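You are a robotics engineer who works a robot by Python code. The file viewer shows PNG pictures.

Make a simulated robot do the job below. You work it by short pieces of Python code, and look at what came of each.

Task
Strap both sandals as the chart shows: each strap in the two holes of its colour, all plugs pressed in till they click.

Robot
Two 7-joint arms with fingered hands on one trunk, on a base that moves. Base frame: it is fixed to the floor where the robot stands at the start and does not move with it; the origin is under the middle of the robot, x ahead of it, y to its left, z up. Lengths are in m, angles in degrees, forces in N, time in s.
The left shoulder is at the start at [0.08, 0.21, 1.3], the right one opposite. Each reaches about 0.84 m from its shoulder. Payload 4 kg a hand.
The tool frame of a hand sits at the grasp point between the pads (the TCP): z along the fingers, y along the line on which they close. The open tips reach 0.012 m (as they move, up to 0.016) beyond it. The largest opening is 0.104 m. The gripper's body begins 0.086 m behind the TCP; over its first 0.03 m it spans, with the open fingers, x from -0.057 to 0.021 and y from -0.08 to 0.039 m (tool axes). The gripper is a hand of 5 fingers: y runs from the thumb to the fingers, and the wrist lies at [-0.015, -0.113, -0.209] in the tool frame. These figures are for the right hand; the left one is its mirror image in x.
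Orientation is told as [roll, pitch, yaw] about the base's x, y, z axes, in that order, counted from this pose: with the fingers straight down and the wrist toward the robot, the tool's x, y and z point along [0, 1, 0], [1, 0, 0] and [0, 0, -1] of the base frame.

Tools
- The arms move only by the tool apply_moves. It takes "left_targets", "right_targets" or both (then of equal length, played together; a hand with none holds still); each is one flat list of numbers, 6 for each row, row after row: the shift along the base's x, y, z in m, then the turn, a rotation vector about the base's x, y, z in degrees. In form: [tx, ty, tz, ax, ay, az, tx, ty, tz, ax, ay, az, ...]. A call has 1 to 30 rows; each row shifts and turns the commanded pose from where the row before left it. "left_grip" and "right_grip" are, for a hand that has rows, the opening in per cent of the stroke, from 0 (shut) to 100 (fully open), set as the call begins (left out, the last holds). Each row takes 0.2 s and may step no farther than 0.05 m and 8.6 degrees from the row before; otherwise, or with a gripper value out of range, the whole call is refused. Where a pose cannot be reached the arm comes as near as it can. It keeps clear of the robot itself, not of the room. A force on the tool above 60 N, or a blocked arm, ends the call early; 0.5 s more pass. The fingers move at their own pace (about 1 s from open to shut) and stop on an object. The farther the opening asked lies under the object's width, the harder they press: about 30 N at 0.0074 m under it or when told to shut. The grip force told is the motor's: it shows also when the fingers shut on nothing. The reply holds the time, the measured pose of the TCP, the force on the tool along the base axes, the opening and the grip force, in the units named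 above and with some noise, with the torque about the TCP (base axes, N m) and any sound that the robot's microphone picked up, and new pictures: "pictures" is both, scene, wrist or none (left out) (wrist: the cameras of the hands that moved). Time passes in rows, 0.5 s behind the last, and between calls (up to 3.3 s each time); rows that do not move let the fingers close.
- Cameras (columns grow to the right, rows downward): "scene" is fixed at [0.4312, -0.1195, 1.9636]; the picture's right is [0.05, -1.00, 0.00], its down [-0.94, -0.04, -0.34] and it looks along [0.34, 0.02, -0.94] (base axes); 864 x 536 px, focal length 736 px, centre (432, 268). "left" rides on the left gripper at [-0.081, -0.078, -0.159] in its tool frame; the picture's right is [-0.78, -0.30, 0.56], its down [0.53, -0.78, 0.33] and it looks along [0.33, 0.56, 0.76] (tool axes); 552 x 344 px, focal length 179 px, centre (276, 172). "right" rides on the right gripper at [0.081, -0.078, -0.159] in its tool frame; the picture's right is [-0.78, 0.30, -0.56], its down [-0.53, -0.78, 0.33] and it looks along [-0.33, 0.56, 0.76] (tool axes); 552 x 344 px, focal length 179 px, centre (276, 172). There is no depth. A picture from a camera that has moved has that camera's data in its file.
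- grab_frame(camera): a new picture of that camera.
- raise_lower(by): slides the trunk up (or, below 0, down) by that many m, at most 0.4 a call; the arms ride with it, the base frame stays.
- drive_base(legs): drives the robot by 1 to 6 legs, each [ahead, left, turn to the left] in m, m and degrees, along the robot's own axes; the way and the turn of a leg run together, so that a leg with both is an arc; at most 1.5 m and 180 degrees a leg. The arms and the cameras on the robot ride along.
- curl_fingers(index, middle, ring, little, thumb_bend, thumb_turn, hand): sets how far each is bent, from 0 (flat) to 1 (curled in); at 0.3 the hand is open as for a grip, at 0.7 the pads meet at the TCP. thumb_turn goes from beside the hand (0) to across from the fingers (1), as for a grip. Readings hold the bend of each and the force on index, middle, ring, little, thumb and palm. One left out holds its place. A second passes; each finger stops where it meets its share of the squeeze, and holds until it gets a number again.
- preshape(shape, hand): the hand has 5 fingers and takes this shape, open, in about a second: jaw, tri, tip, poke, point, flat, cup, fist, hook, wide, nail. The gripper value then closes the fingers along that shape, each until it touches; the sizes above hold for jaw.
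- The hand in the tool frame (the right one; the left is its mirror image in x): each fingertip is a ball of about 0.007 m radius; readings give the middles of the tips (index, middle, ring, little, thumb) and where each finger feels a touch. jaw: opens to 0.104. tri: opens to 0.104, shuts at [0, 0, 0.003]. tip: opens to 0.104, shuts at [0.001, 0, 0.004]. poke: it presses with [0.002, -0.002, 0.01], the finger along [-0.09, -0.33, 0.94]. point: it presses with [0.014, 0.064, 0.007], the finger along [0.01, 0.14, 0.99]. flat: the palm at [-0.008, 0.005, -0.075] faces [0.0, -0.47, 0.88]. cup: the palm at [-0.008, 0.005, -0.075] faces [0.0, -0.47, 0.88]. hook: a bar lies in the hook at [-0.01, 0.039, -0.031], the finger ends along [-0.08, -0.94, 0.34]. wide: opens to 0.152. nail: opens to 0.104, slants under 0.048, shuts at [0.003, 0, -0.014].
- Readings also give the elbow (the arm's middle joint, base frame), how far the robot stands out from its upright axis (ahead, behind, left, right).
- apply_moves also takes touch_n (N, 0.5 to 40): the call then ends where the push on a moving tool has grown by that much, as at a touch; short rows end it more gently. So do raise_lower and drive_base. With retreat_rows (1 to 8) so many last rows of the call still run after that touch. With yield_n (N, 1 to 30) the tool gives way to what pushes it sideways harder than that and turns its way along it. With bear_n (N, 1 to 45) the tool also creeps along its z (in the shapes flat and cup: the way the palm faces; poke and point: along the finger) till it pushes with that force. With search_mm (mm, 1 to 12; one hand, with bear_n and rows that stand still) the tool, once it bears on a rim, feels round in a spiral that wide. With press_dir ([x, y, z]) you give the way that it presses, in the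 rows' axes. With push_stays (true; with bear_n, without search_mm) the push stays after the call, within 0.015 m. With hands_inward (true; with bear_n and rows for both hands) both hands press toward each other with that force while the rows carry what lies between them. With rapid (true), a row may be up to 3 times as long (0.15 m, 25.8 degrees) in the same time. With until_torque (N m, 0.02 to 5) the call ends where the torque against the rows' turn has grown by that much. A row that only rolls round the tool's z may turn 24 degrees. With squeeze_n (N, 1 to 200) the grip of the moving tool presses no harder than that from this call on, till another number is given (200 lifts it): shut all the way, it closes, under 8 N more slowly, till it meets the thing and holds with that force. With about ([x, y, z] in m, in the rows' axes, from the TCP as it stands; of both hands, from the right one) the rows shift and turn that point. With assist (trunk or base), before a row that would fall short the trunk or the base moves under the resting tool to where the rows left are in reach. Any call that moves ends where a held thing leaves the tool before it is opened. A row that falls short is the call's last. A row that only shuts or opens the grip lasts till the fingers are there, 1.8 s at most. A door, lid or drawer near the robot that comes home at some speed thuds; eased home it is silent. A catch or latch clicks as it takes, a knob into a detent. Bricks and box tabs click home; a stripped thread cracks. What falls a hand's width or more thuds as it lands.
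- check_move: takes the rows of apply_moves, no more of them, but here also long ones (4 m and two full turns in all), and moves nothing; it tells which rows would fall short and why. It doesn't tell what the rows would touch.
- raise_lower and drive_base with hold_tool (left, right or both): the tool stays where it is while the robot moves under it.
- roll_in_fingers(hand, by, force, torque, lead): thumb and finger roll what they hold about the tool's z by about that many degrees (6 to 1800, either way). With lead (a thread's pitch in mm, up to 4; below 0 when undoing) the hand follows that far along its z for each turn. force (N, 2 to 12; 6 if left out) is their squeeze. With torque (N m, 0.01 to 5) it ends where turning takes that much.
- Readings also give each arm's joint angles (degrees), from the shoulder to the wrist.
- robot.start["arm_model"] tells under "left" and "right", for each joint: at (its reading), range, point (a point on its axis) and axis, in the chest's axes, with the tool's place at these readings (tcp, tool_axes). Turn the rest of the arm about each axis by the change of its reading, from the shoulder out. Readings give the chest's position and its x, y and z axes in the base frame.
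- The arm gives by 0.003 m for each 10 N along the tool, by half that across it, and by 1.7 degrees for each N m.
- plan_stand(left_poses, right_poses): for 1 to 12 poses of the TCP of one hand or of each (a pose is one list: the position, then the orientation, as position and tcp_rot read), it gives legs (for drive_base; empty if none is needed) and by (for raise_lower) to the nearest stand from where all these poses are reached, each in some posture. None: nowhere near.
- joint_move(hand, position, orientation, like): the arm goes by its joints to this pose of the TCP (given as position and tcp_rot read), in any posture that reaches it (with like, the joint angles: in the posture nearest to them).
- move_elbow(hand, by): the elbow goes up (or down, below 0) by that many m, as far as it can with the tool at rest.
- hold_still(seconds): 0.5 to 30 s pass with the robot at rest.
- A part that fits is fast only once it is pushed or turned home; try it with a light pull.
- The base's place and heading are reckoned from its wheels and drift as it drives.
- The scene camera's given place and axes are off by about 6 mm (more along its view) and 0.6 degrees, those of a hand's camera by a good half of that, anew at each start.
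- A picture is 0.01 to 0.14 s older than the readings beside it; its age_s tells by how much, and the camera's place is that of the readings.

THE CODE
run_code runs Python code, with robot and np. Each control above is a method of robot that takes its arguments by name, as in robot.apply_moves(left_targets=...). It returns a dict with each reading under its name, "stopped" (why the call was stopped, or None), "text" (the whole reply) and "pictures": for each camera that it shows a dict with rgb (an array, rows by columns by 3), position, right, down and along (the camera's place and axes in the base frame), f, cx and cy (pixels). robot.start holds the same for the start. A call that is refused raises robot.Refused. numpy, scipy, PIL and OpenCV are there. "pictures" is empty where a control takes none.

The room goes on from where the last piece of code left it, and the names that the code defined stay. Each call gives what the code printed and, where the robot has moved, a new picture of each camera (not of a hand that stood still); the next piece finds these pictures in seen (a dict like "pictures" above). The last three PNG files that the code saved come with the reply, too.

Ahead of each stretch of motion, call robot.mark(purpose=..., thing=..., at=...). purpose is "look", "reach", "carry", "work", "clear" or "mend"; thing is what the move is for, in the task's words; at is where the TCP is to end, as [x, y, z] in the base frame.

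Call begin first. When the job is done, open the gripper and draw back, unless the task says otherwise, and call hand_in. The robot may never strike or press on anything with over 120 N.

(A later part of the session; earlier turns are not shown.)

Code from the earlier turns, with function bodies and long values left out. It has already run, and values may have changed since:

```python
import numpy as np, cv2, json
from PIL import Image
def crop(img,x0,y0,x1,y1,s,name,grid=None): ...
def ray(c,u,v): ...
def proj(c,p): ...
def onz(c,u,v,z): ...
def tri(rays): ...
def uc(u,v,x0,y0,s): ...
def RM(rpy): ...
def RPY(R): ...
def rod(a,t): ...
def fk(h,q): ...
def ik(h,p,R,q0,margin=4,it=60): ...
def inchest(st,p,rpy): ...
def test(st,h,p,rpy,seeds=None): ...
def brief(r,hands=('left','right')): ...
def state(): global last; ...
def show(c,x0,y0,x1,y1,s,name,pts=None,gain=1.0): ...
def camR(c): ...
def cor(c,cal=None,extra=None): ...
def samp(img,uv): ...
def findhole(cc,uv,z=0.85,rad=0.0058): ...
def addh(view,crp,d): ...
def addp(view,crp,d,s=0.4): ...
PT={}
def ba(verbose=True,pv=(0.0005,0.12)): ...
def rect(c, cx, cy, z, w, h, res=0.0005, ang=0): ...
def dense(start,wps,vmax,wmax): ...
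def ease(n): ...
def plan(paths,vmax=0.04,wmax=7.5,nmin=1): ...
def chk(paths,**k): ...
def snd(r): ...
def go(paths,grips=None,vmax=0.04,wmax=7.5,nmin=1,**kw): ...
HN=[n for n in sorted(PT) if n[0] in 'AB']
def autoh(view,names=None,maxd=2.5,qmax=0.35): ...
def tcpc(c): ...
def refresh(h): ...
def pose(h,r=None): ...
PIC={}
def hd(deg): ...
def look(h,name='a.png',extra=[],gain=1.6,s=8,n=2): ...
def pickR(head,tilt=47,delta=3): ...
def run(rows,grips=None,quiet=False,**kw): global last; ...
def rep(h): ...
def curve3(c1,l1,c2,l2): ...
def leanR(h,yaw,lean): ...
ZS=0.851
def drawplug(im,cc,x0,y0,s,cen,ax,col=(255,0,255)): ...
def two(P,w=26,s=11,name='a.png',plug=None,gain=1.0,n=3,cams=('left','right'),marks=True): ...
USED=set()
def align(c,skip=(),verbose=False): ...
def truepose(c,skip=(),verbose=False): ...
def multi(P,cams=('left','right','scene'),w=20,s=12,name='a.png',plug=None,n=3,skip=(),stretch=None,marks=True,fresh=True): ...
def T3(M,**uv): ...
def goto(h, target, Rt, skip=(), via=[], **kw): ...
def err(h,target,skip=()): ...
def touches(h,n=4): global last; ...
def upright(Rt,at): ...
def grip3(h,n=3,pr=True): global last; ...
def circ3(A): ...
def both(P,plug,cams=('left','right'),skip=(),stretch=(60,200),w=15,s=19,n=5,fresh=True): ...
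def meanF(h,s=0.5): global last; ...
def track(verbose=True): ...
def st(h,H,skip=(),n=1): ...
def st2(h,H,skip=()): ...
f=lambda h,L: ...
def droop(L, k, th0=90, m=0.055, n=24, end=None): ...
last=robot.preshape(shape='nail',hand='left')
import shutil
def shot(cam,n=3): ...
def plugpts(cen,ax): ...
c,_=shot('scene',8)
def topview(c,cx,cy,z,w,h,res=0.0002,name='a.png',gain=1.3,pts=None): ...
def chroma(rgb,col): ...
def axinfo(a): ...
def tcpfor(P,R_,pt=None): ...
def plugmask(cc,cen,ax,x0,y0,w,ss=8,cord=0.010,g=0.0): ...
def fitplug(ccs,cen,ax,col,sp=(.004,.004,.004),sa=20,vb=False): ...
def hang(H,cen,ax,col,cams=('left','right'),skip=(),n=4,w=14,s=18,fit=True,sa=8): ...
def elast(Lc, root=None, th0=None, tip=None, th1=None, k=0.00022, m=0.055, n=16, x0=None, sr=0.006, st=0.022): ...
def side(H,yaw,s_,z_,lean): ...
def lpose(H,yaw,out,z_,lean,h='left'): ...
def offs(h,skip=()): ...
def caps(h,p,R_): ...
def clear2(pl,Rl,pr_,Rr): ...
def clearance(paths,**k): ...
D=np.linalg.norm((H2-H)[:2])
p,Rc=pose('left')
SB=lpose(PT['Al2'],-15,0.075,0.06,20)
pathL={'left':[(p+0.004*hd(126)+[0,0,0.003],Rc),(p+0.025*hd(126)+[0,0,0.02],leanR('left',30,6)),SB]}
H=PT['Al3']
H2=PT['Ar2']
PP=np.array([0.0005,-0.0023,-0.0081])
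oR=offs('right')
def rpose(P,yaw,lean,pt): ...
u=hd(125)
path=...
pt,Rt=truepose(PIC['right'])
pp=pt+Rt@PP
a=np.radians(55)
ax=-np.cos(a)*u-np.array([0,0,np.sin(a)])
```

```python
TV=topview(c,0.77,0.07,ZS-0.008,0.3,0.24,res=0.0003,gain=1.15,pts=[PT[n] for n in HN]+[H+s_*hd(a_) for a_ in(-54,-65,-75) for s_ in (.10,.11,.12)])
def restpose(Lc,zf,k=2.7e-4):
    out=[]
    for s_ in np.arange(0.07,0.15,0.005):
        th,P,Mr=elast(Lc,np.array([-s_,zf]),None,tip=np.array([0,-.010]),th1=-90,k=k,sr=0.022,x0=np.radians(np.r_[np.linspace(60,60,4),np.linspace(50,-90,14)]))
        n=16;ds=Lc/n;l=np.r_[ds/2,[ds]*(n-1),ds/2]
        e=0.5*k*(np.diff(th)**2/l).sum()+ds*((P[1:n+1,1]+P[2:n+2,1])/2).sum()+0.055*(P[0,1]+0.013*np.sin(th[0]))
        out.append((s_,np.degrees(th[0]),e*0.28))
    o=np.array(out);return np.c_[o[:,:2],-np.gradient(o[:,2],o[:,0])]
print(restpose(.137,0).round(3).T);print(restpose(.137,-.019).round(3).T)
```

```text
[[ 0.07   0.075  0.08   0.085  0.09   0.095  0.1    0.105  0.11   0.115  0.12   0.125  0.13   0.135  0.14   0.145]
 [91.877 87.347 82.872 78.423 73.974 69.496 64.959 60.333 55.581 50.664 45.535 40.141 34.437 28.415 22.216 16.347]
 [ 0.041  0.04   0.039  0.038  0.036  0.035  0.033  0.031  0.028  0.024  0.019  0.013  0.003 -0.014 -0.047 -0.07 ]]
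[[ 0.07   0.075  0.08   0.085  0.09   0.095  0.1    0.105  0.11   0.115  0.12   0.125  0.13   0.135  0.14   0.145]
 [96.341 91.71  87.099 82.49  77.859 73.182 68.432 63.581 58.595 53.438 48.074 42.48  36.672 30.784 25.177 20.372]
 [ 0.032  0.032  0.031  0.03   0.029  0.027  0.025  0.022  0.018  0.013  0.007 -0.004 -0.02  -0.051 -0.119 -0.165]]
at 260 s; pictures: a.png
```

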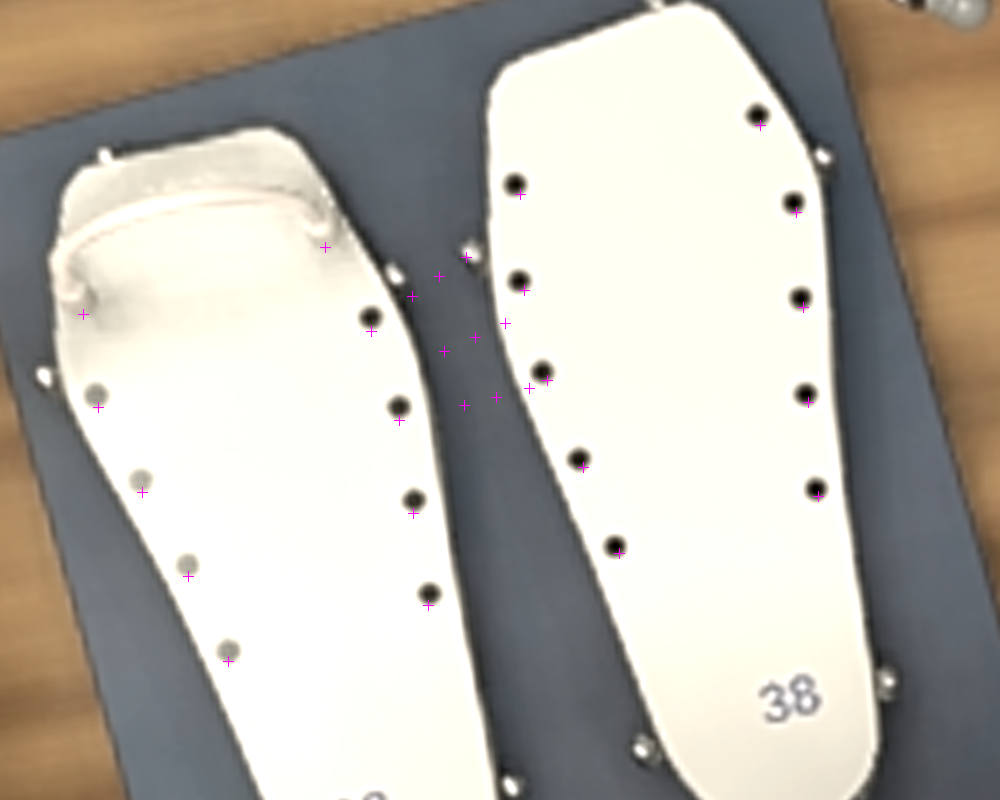

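```python
oR=offs('right')
P1=H+0.094*hd(-70)+[0,0,0.010]
path={'right':[rpose(P1+[0.003,0,.005],20,38,PP),rpose(P1,20,38,PP)]}
robot.mark(purpose='carry',thing='red strap free plug (set down between the soles to regrip)',at=path['right'][-1][0].tolist())
r=go(path,vmax=0.012)
r=run({'right':[[0]*6]*2},grips={'right':17},quiet=True)
M=multi(H+0.104*hd(-70),cams=('left','right','scene'),w=40,s=5,n=3,marks=False)
```

```text
t261.2 right [0.7751 0.0954 0.8531] [37.9 -0.1 20.2] F [0.1, -0.4, 0.2] w 0.0037 gf 2.3 tips [4.1, 8.3, -13.8] [2.2, -12.2, -15.8] ff [3.6, 0.0, 0.0, 0.1, 3.5, 0.0] touch [[1.0, 2.6, -9.4], None, None, None, [0.4, -6.8, -9.4]]
at 263 s; pictures: scene, right, a.png
```

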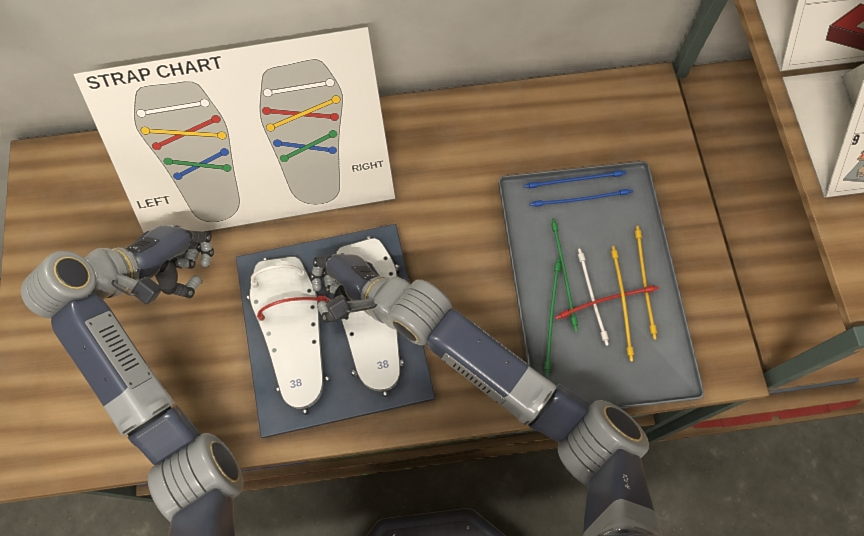

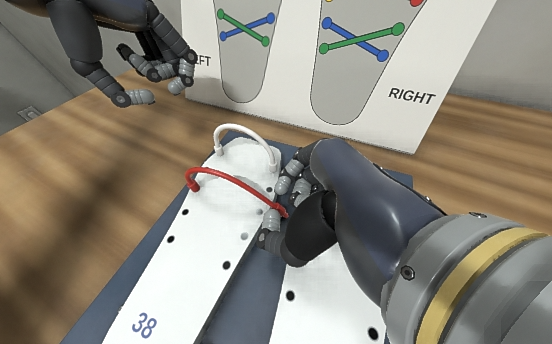

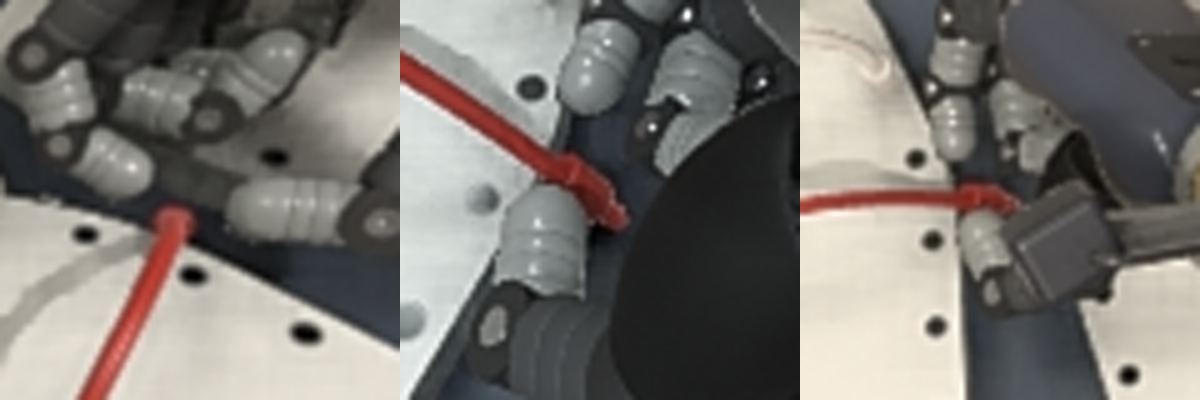

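```python
print(T3(M,left=(175,222),right=(565,171),scene=(967,197)))
q=T3(M,left=(175,222),right=(565,171),scene=(967,197))[0]
a=np.radians(55);ax=np.cos(a)*hd(-68)-np.array([0,0,np.sin(a)])
cen,ax=fitplug([M['right'],M['scene']],q+.006*ax,ax,'red',sp=(.002,.002,.001),sa=12,vb=True)
print(cen,axinfo(ax),'top-H',((cen-.006*ax-H)*1000).round(1),'tip',cen+.016*ax)
M=both(cen,(cen,ax),cams=('left','right','scene'),stretch=None,w=14,s=14,fresh=False)
```

```text
(array([0.7785, 0.0904, 0.8518]), [0.0005, 0.0005, 0.0004])
grow [-1.1  -1.24] cost 553.0
[0.7802 0.0887 0.8457] heading -67 elev -51 top-H [ 36.3 -85.2  -0.7] tip [0.7841 0.0793 0.8333]
at 263 s; pictures: a.png
```

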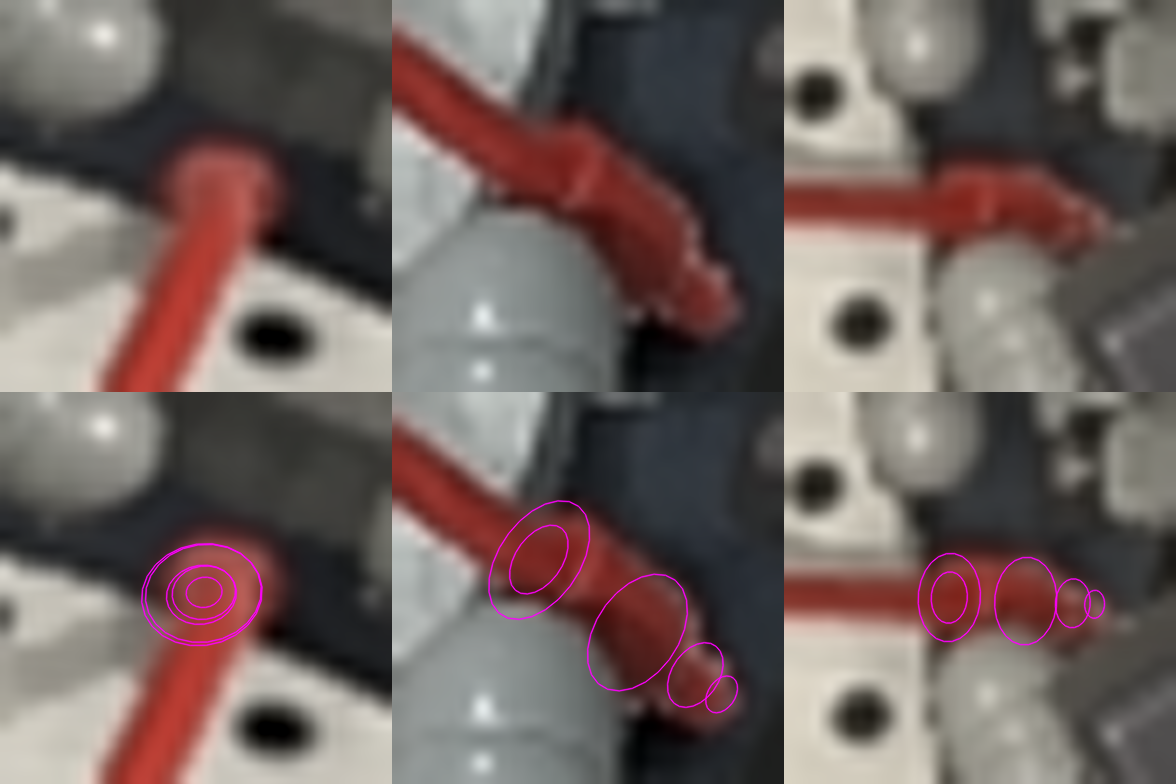

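```python
top,e=T3(M,left=(220,187),right=(558,175),scene=(965,203));print(top,e)
tip=onz(M['right'],*uc(718-M['right']['off'],318,*M['right']['crop']),0.833);tip2=onz(M['scene'],*uc(1097-M['scene']['off'],228,*M['scene']['crop']),0.833);print(tip,tip2)
tip=(tip+tip2)/2;ax=(tip-top);print(np.linalg.norm(ax));ax/=np.linalg.norm(ax);print(axinfo(ax));cen=top+.006*ax
NP={'right':np.array([0.0030,-0.0025,-0.0078]),'left':np.array([-0.0035,-0.0027,-0.0078])}
tg=top-0.0038*ax;print(tg)
oR=offs('right')
path={'right':[rpose(tg+[0,0,.008],21,0,NP['right']),rpose(tg+[0,0,.004],21,-18,NP['right'])]}
chk(path);print(clearance(path))
robot.mark(purpose='reach',thing='red strap cord just behind its free plug',at=rpose(tg,21,-18,NP['right'])[0].tolist())
r=go(path,vmax=0.012)
pt,Rt=truepose(PIC['right']);print('nail-target',((pt+Rt@NP['right']-tg)*1000).round(1))
M=both(cen,(cen,ax),cams=('left','right','scene'),stretch=None,w=14,s=14,n=4)
```

```text
[0.7787 0.0902 0.8513] [0.0002, 0.0001, 0.0001]
[0.7829 0.0781 0.833 ] [0.7823 0.0781 0.833 ]
0.022276819432273946
heading -72 elev -55
[0.7781 0.0923 0.8544]
right 9 rows; model err 0.0 q end [-20.  66. -70.  50.  19. -81.  53.] elbow [ 0.6  -0.2   1.05]
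every row is in reach
right fingertips at the last pose, as now bent (base frame): [[0.793, 0.101, 0.864], [0.775, 0.095, 0.9], [0.776, 0.081, 0.913], [0.778, 0.072, 0.922], [0.762, 0.09, 0.866]]
[0.139 0.138 0.135 0.125 0.107 0.091 0.08  0.074 0.075 0.078]
t265.2 right [0.7808 0.0904 0.852 ] [-17.9  -0.2  20.8] F [0.0, 0.3, 1.1] w 0.0176 gf 0.0 tips [3.3, 17.3, -12.7] [3.2, -17.2, -14.2] ff [0.0, 0.0, 0.1, 0.1, 0.1, 0.0] touch None
nail-target [-1.5  2.7  4.8]
at 265 s; pictures: scene, right, a.png
```

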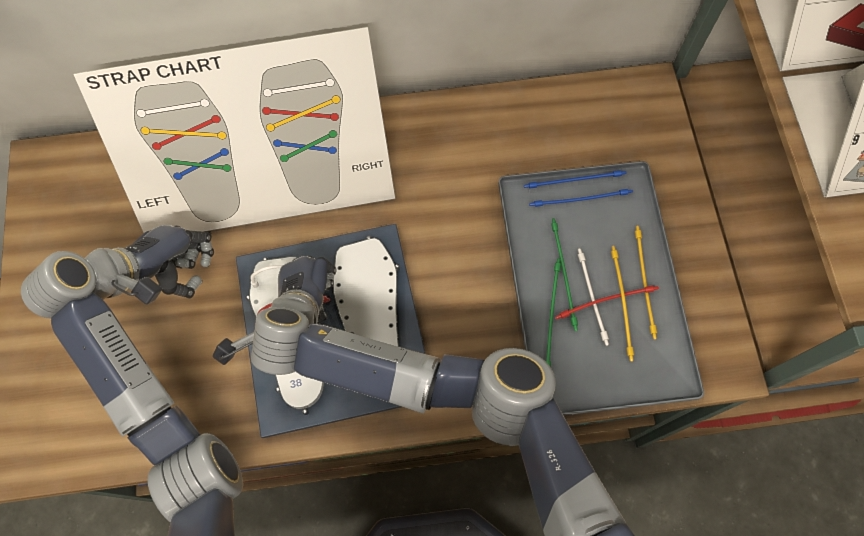

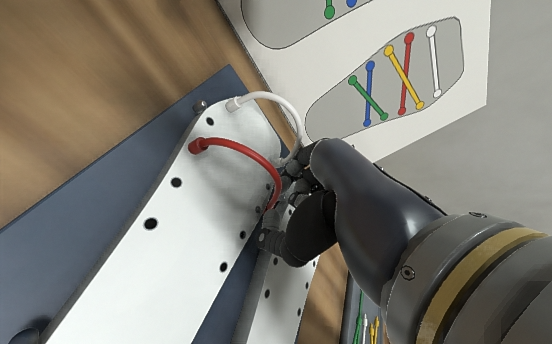

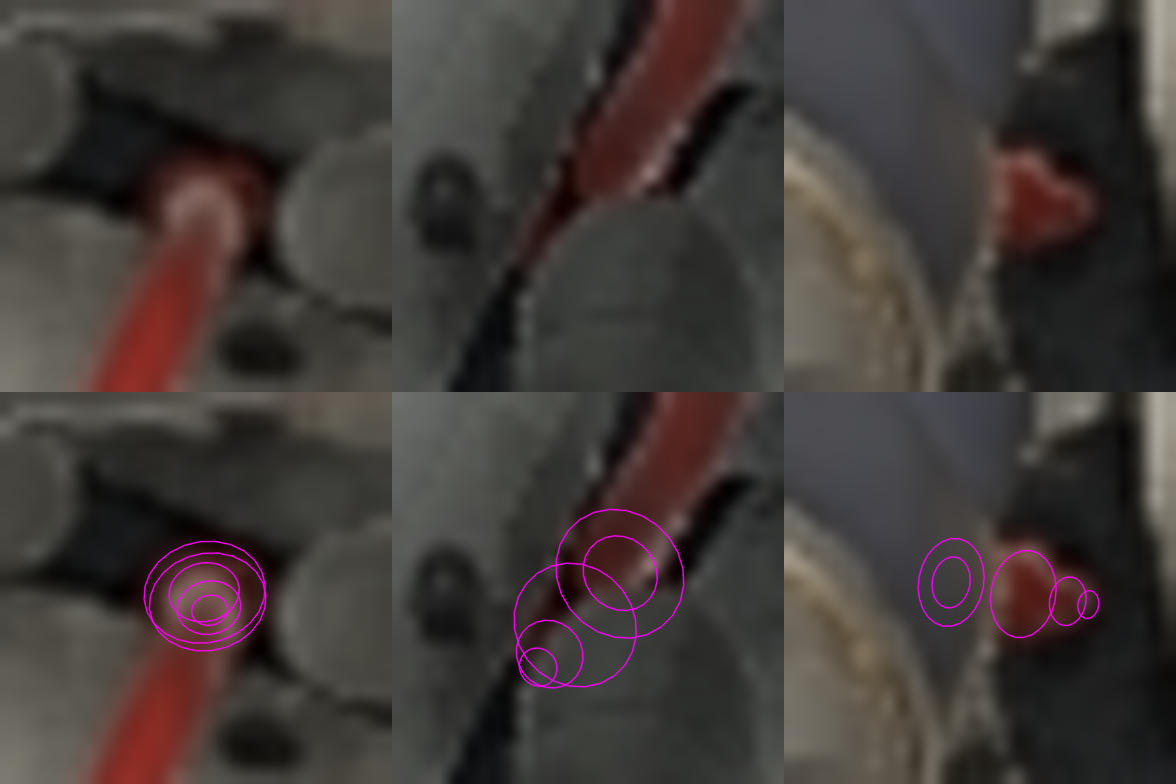

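```python
r=run({'right':[[0.0007,-0.0012,-0.0025,0,0,0],[0.0006,-0.001,-0.002,0,0,0]]},touch_n=2.5)
pt,Rt=truepose(PIC['right']);print('nail-target',((pt+Rt@NP['right']-tg)*1000).round(1))
r=run({'right':[[0]*6]*3},grips={'right':0},squeeze_n=3)
M=both(cen,(cen,ax),cams=('left','right','scene'),stretch=(0,180),w=14,s=14,n=4)
```

```text
t266.5 right [0.7824 0.088  0.8477] [-17.7  -0.2  20.9] F [-0.7, 0.1, 0.3] w 0.0183 gf 0.0 tips [2.7, 16.0, -13.9] [3.2, -17.2, -14.2] ff [0.0, 0.1, 0.0, 0.0, 0.1, 0.0] touch None
nail-target [0.  0.3 0.6]
t268.3 right [0.7826 0.0876 0.8477] [-17.8  -0.2  20.9] F [0.71, -0.64, 0.61] w 0.0 gf 3.0 tips [3.5, 4.1, -11.9] [2.9, -11.3, -15.0] ff [1.7, 0.0, 0.0, 0.1, 0.1, 0.0] touch [[8.1, 2.2, -6.3], None, None, None, None]
at 268 s; pictures: scene, right, a.png
```

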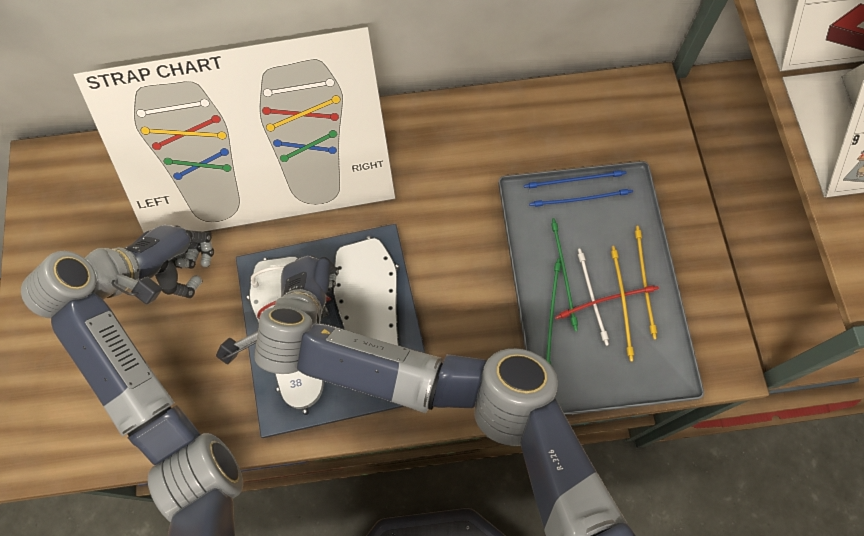

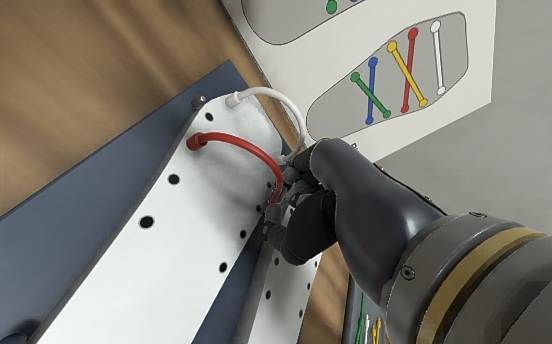

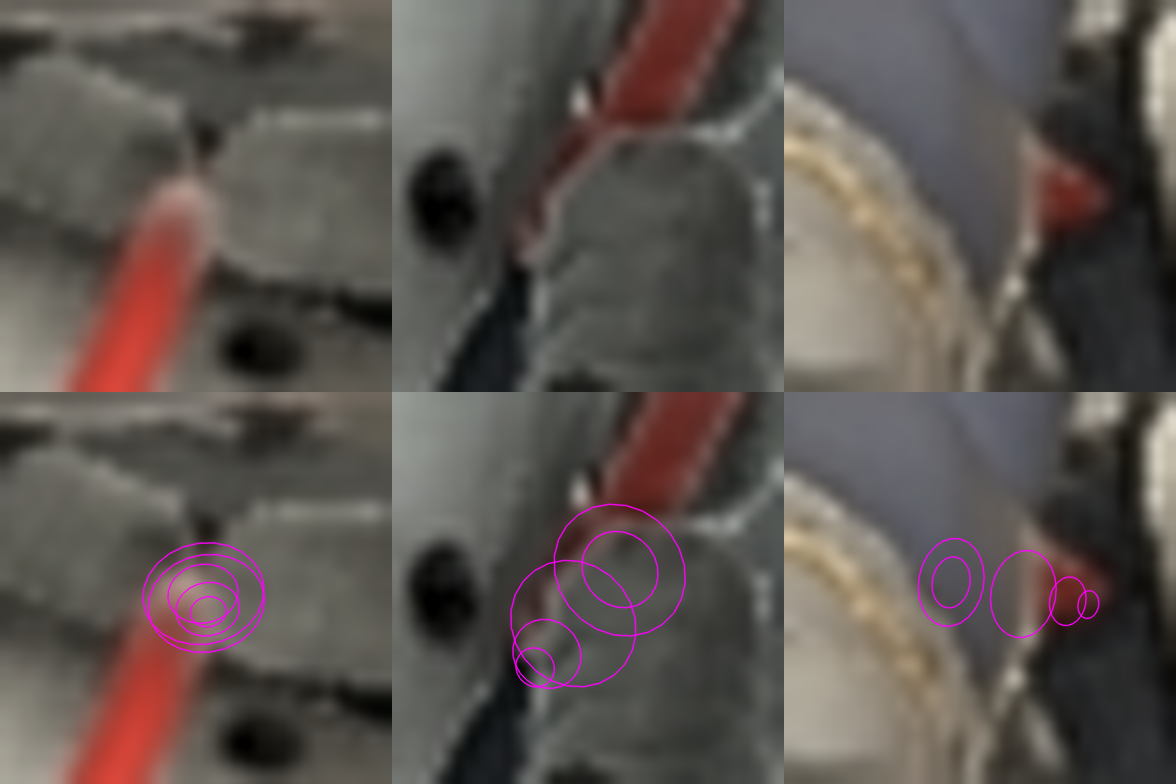

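```python
oR=offs('right')
path={'right':[rpose(tg+[0,0,.02],21,-12,NP['right']),rpose(H2+[-0.006,-0.003,.036],20,0,NP['right']),rpose(H2+0.003*hd(115)+[0,0,.032],20,8,NP['right'])]}
robot.mark(purpose='carry',thing='red strap second plug to left sandal inner hole 2',at=path['right'][-1][0].tolist())
r=go(path,vmax=0.012)
pt,Rt=truepose(PIC['right'],('Ar2',));nl=pt+Rt@NP['right'];print('nail-H',((nl-H2)*1000).round(1))
ax=np.array([0,0,-1.])+0.1*hd(-65);ax/=np.linalg.norm(ax);cen=nl+.010*ax
M=both(cen+.004*ax,(cen,ax),cams=('left','right','scene'),stretch=(0,220),w=16,s=12,n=4,skip=('Ar2',))
```

```text
t270.0 right [0.7928 0.1111 0.877 ] [ 8.   0.2 19.9] F [0.2, -0.2, 0.6] w 0.0 gf 3.4 tips [3.5, 4.1, -11.9] [2.9, -11.3, -15.0] ff [0.2, 0.0, 0.1, 0.0, 0.1, 0.1] touch None
nail-H [-1.3  2.1 33.1]
at 270 s; pictures: scene, right, a.png
```

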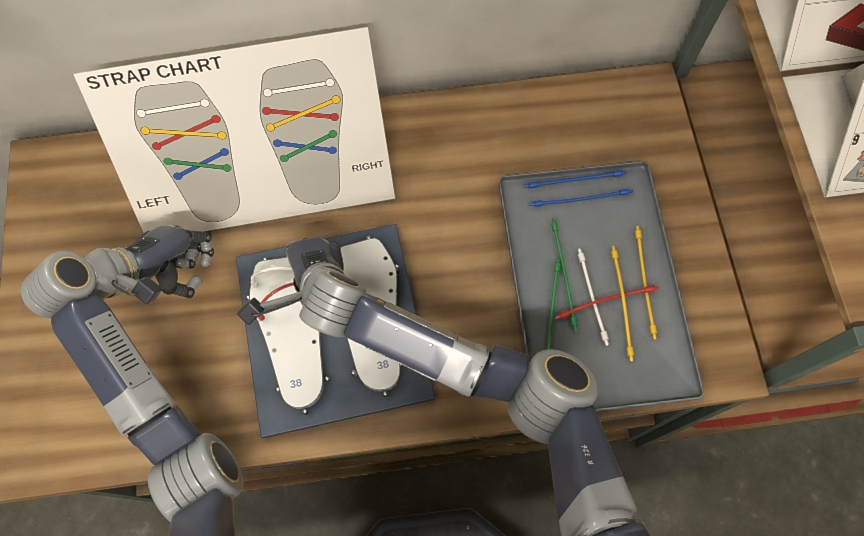

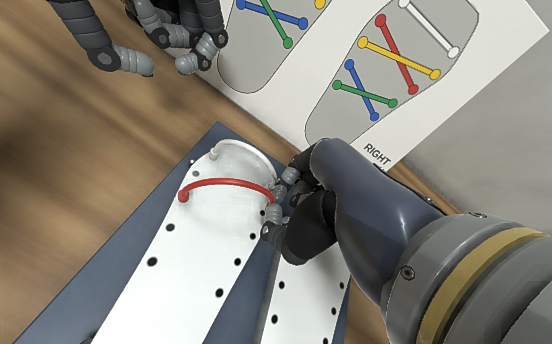

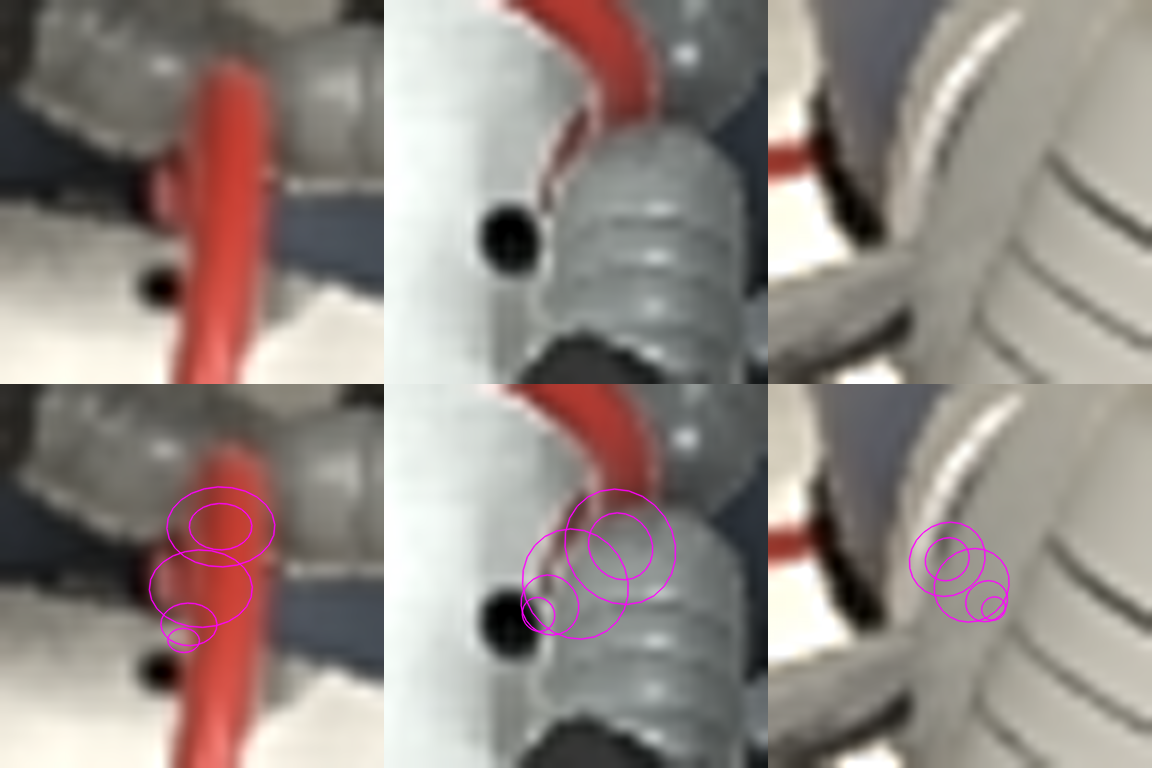

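```python
M=multi(cen+.004*ax,cams=('left','right'),w=13,s=24,n=12,skip=('Ar2',),marks=False,stretch=(0,190))
for h in('left','right'):
    cc=M[h];x0,y0,s=cc['crop'];f=lambda P:((proj(cc,P)-[x0,y0])*s+[cc['off'],0]).round()
    print(h,cc['position'],'hole',f(H2),'nail',f(nl),'view elev',np.degrees(np.arcsin(ray(cc,*proj(cc,cen))[1][2])).round())
    for a in(90,80,70,60):
        ax_=np.cos(np.radians(a))*hd(-70)-np.array([0,0,np.sin(np.radians(a))]);print('  ',a,'top',f(nl+.004*ax_),'bottom',f(nl+.016*ax_),'tip',f(nl+.025*ax_))
```

```text
left [0.7066 0.2607 1.0822] hole [267. 506.] nail [383. 169.] view elev -50.0
   90 top [366. 219.] bottom [319. 359.] tip [286. 457.]
   80 top [372. 209.] bottom [341. 320.] tip [320. 397.]
   70 top [378. 197.] bottom [365. 276.] tip [356. 331.]
   60 top [385. 185.] bottom [389. 230.] tip [392. 261.]
right [0.7034 0.1378 1.0426] hole [808. 410.] nail [1058.  226.] view elev -62.0
   90 top [1017.  249.] bottom [904. 315.] tip [826. 360.]
   80 top [1032.  256.] bottom [959. 340.] tip [909. 398.]
   70 top [1047.  262.] bottom [1017.  362.] tip [997. 431.]
   60 top [1063.  266.] bottom [1077.  381.] tip [1086.  459.]
at 270 s; pictures: a.png
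```

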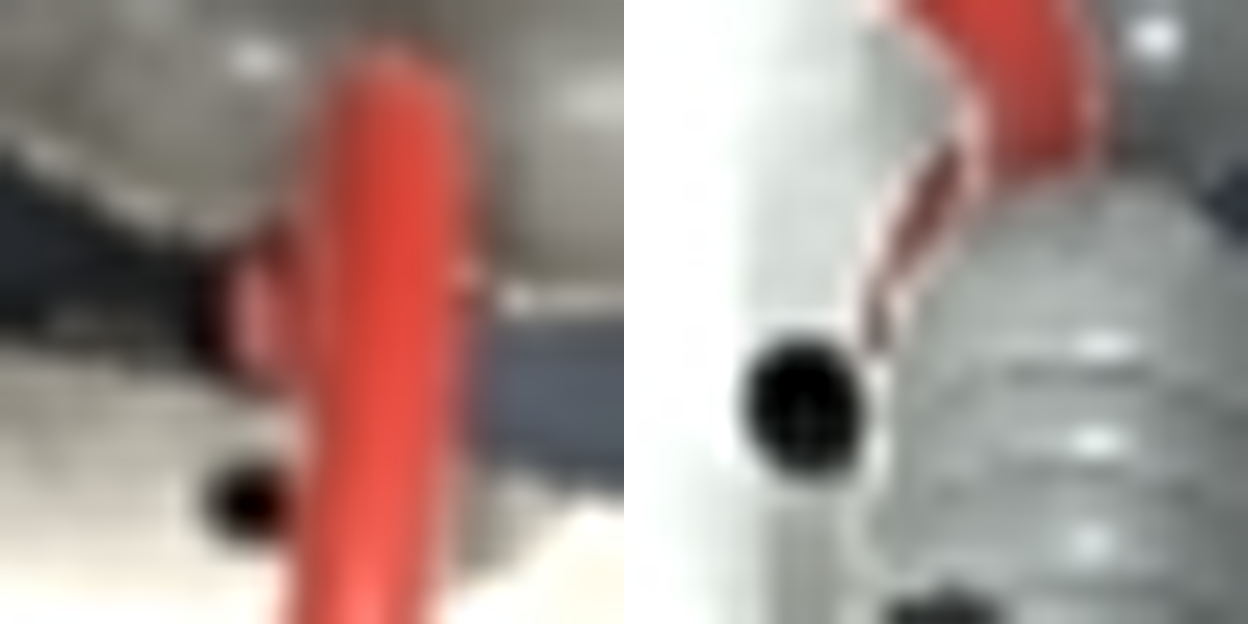

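```python
r=run({'right':[[-0.0016,0.0026,-0.003,0,0,0],[-0.0002,0.0003,-0.004,0,0,0],[0,0,-0.003,0,0,0],[0.0002,-0.0004,-0.0015,0,0,0]]})
pt,Rt=truepose(PIC['right'],('Ar2',));nl=pt+Rt@NP['right'];print('nail-H',((nl-H2)*1000).round(1))
ax=H2+[0,0,-.002]-nl;ax/=np.linalg.norm(ax);cen=nl+.010*ax
M=both(cen+.004*ax,(cen,ax),cams=('left','right'),stretch=(0,190),w=13,s=18,n=6,skip=('Ar2',))
```

```text
t271.2 right [0.7912 0.1145 0.8667] [ 8.1 -0.2 20. ] F [-0.8, -0.1, 4.4] w 0.0 gf 2.8 tips [4.0, 5.0, -13.3] [2.9, -11.3, -15.0] ff [3.0, 0.0, 0.1, 0.0, 0.8, 0.0] touch [[-0.2, -0.8, -7.7], None, None, None, [0.6, -5.6, -6.9]]
nail-H [-2.8  5.7 23.3]
at 271 s; pictures: scene, right, a.png
```

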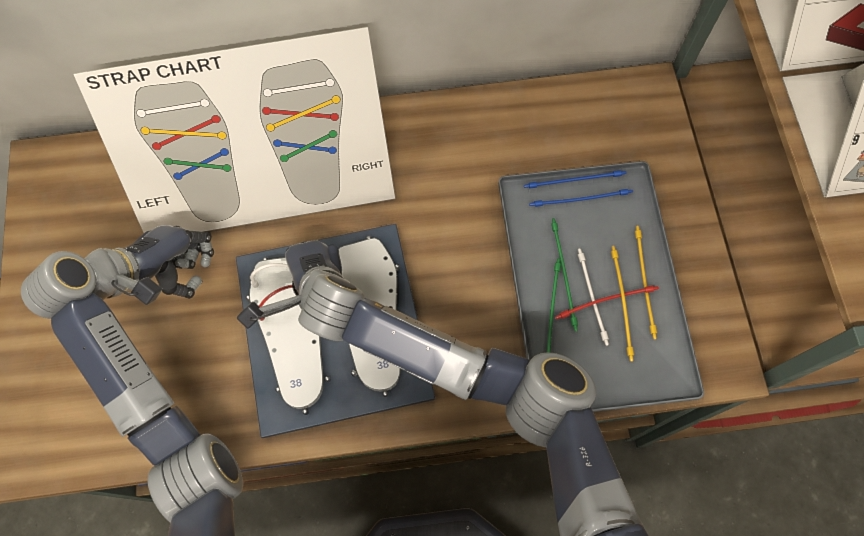

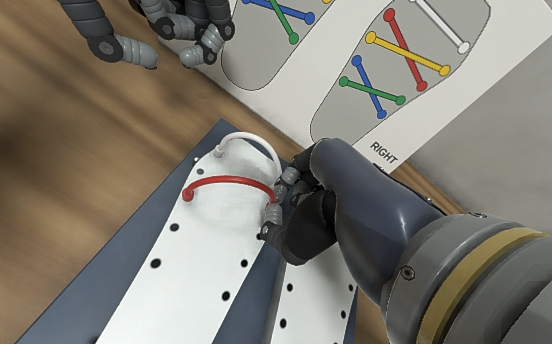

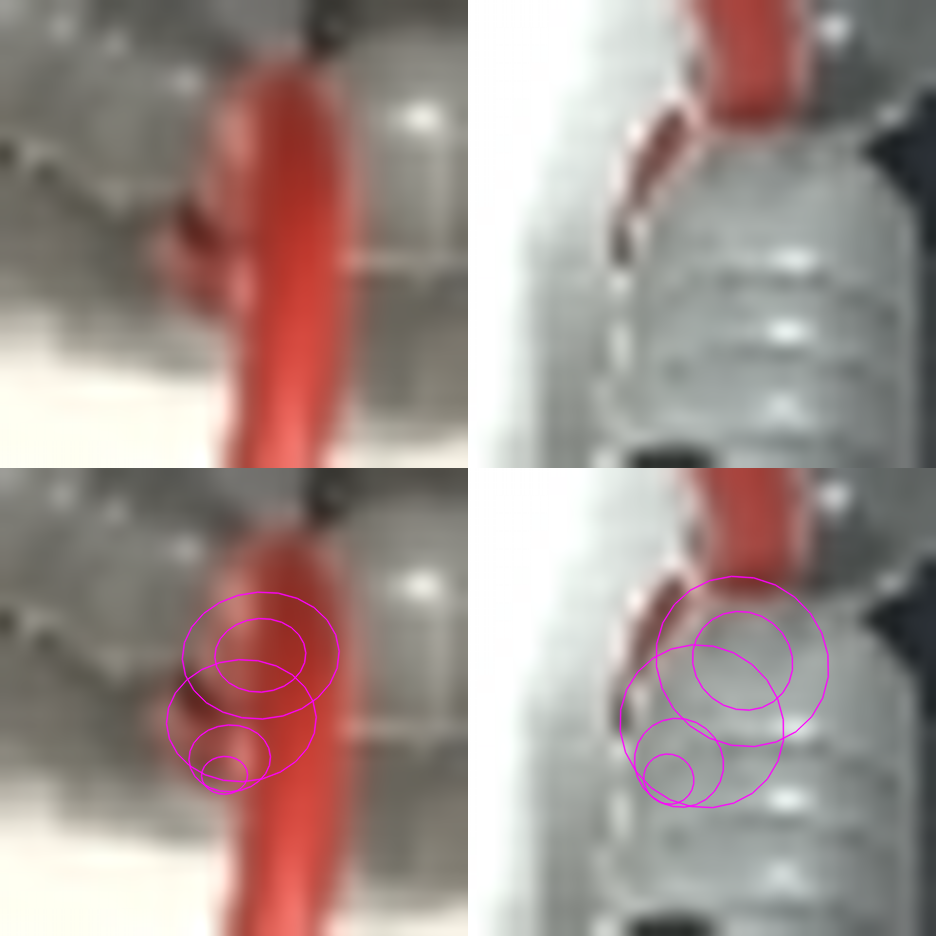

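```python
oR=offs('right',('Ar2',))
robot.mark(purpose='work',thing='red strap plug, left sandal inner hole 2 (press till it clicks)',at=rpose(H2+[0,0,.013],20,2,NP['right'])[0].tolist())
r=go({'right':[rpose(H2+[-0.0003,0.0005,0.0245],20,2,NP['right'])]},vmax=0.003,wmax=3)
pt,Rt=truepose(PIC['right'],('Ar2',));nl=pt+Rt@NP['right'];print('nail-H',((nl-H2)*1000).round(1))
ax=np.array([0,0,-1.]);cen=H2+[0,0,.014]
M=both(cen+.004*ax,(cen,ax),cams=('left','right'),stretch=(0,190),w=13,s=18,n=6,skip=('Ar2',))
```

```text
t272.0 right [0.7933 0.1085 0.8668] [ 1.9  0.2 20.1] F [0.2, 0.7, 3.0] w 0.0 gf 2.3 tips [4.0, 5.0, -13.3] [2.9, -11.3, -15.0] ff [0.0, 0.1, 0.1, 0.1, 0.0, 0.0] touch None
nail-H [-0.5  0.8 23. ]
at 272 s; pictures: scene, right, a.png
```

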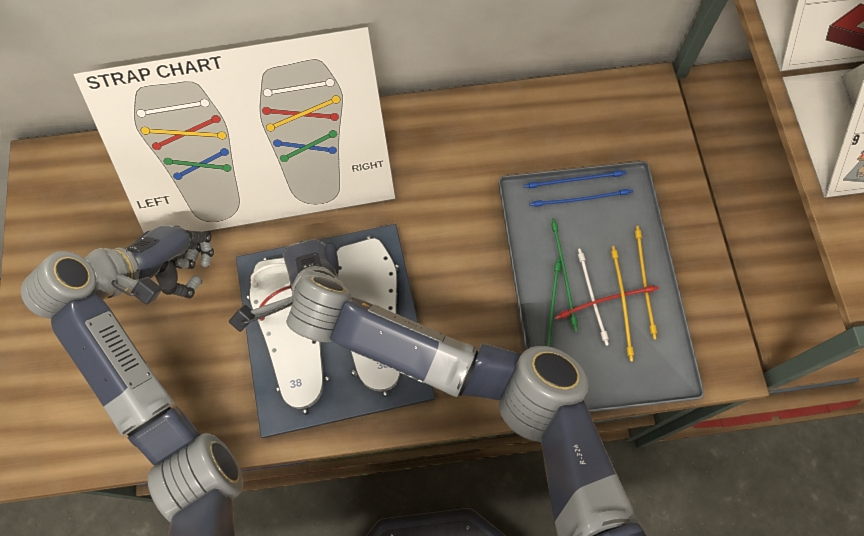

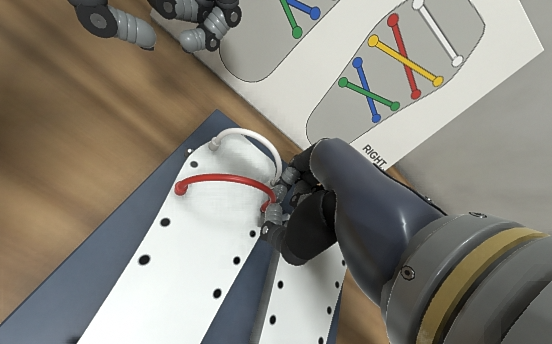

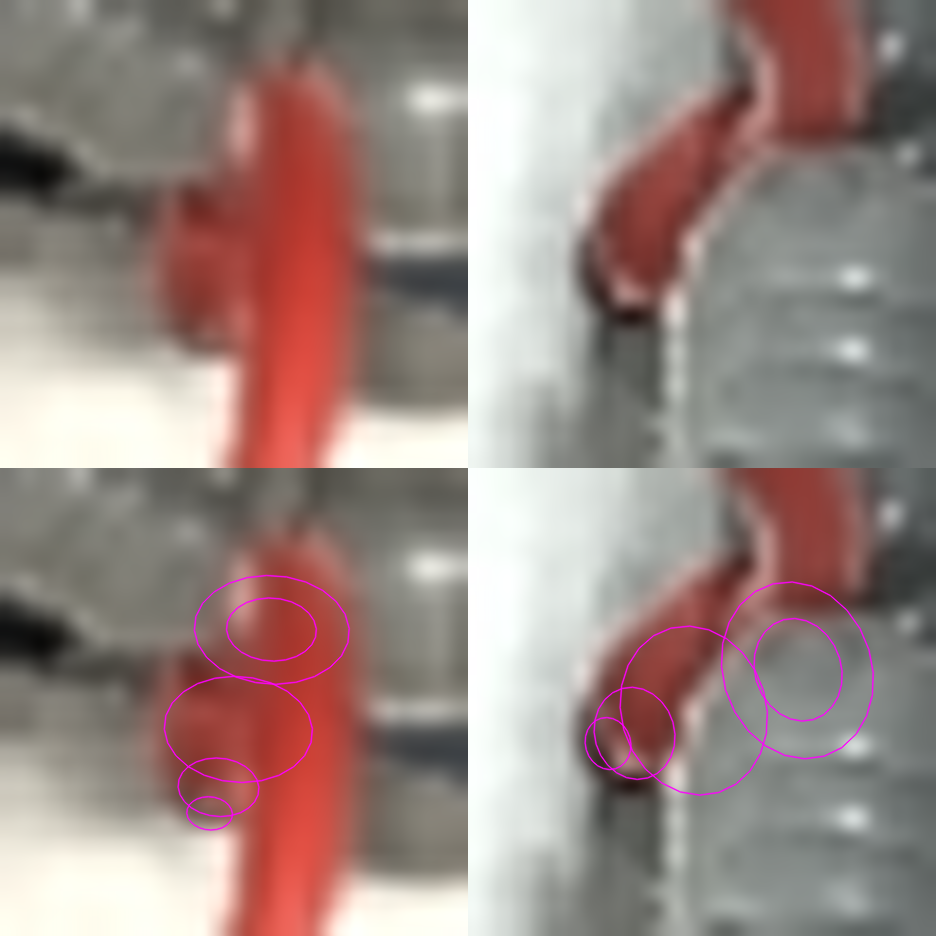

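```python
r=run({'right':[[0]*6]*7},bear_n=16,press_dir=[0,0,-1])
USED.add('Ar2');st2('right',H2)
M=both(H2+[0,0,.008],(H2+[0,0,.006],ax),cams=('left','right'),stretch=(0,190),w=13,s=14,n=3)
```

```text
t273.6 right [0.794  0.1084 0.8625] [ 2.2 -0.3 20.2] F [-0.71, -0.59, 11.41] w 0.0016 gf 2.8 tips [3.9, 4.4, -14.8] [2.3, -10.6, -16.6] ff [2.3, 0.0, 0.0, 0.1, 5.3, 0.1] touch [[2.1, -0.2, -7.6], None, None, None, [1.4, -5.7, -8.6]]
t 273.6 F [-0.71, -0.59, 11.41] ff [2.3, 0.0, 0.0, 0.1, 5.3, 0.1] nail-H [ 1.4  1.1 18.2] tips [3.9, 4.4, -14.8] [2.3, -10.6, -16.6] touch [[2.1, -0.2, -7.6], None, None, None, [1.4, -5.7, -8.6]]
at 274 s; pictures: scene, right, a.png
```

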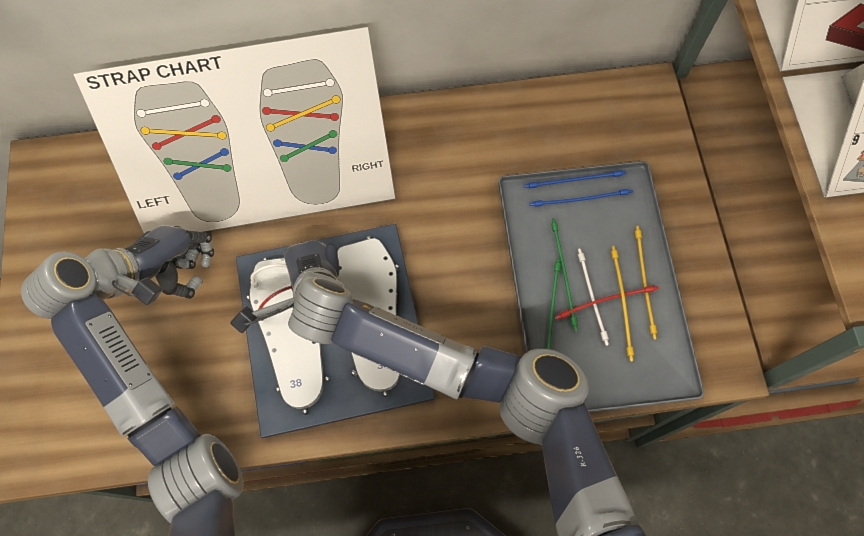

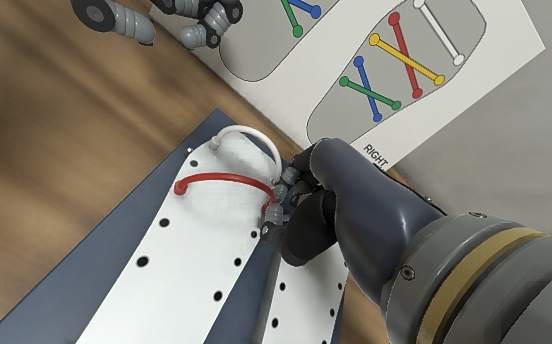

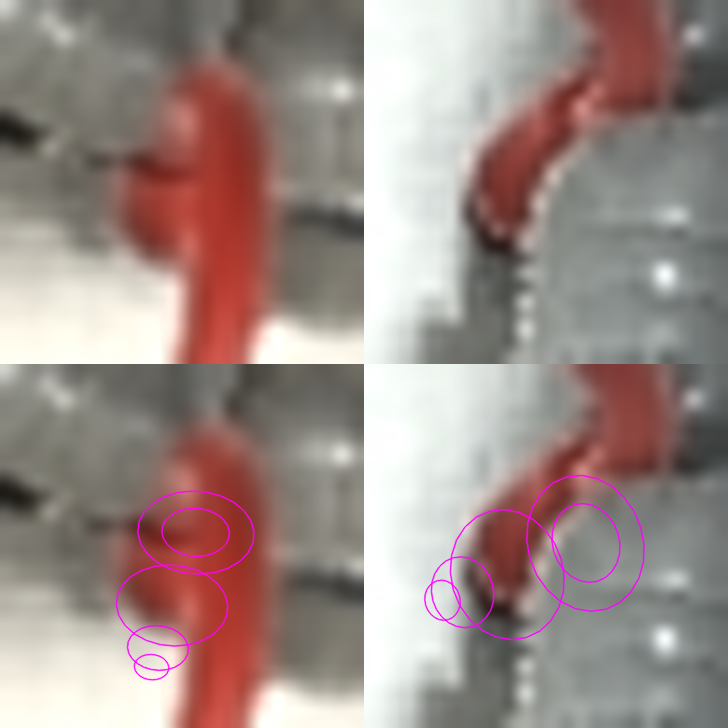

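```python
print(last['right_contact_force'])
r=run({'right':[[0]*6]*7},bear_n=22,press_dir=[0,0,-1])
print(last['right_contact_force']);st2('right',H2)
M=both(H2+[0,0,.008],(H2+[0,0,.006],ax),cams=('left','right'),stretch=(0,190),w=13,s=14,n=3)
```

```text
[-1.1, -0.9, 15.4]
t275.3 right [0.7957 0.1081 0.8602] [ 2.4 -0.6 20.1] F [-0.96, -1.91, 19.86] w 0.0027 gf 3.3 tips [4.9, 3.7, -15.2] [3.2, -11.3, -17.2] ff [3.5, 0.1, 0.0, 0.0, 6.5, 0.0] touch [[3.6, 0.9, -8.5], None, None, None, [0.9, -5.5, -10.0]]
[-0.9, -2.6, 19.0]
t 275.3 F [-0.96, -1.91, 19.86] ff [3.5, 0.1, 0.0, 0.0, 6.5, 0.0] nail-H [ 1.9  1.1 16.3] tips [4.9, 3.7, -15.2] [3.2, -11.3, -17.2] touch [[3.6, 0.9, -8.5], None, None, None, [0.9, -5.5, -10.0]]
at 275 s; pictures: scene, a.png
```

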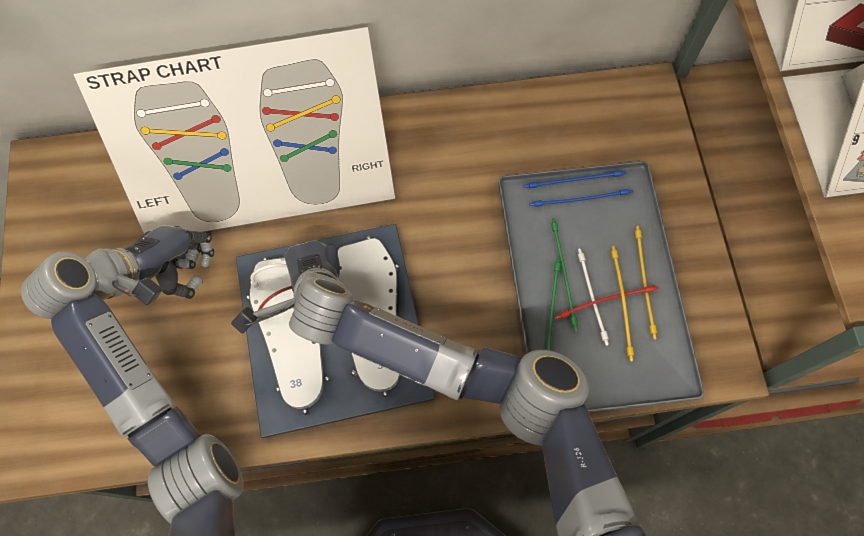

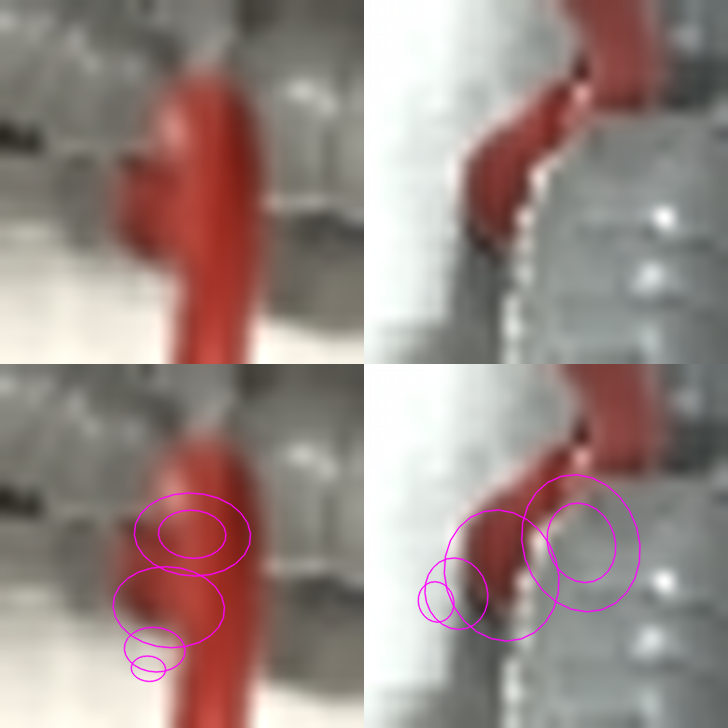

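```python
M=multi(H2+[0.008,0.004,.012],cams=('left','right'),w=34,s=9,n=8,stretch=(0,210),marks=False)
shutil.copy('a.png','b.png')
M=multi(H2+[0,0,.008],cams=('left','right'),w=12,s=25,fresh=False,stretch=(0,170),marks=False)
for h in('left','right'):
    cc=M[h];x0,y0,s=cc['crop'];f=lambda P:((proj(cc,P)-[x0,y0])*s+[cc['off'],0]).round()
    print(h,'hole',f(H2),'z7',f(H2+[0,0,.007]),'z19',f(H2+[0,0,.019]),'+5mm x',f(H2+[.005,0,0])-f(H2),'+5mm y',f(H2+[0,.005,0])-f(H2))
im=np.array(Image.open('a.png'))
for h in('left','right'):
    cc=M[h];x0,y0,s=cc['crop'];t=np.linspace(0,2*np.pi,30)
    for z_,r_ in((0,.003),(.007,.005),(.019,.005)):
        q=(proj(cc,H2+np.c_[r_*np.cos(t),r_*np.sin(t),0*t+z_])-[x0,y0])*s+[cc['off'],0]
        cv2.polylines(im,[np.round(q).astype(np.int32)],False,(0,255,255),1,cv2.LINE_AA)
Image.fromarray(im).save('a.png')
```

```text
left hole [276. 409.] z7 [300. 334.] z19 [344. 198.] +5mm x [-73. -51.] +5mm y [-68.  50.]
right hole [822. 352.] z7 [903. 319.] z19 [1053.  258.] +5mm x [ 67. -79.] +5mm y [-77. -86.]
at 275 s; pictures: b.png, a.png
```

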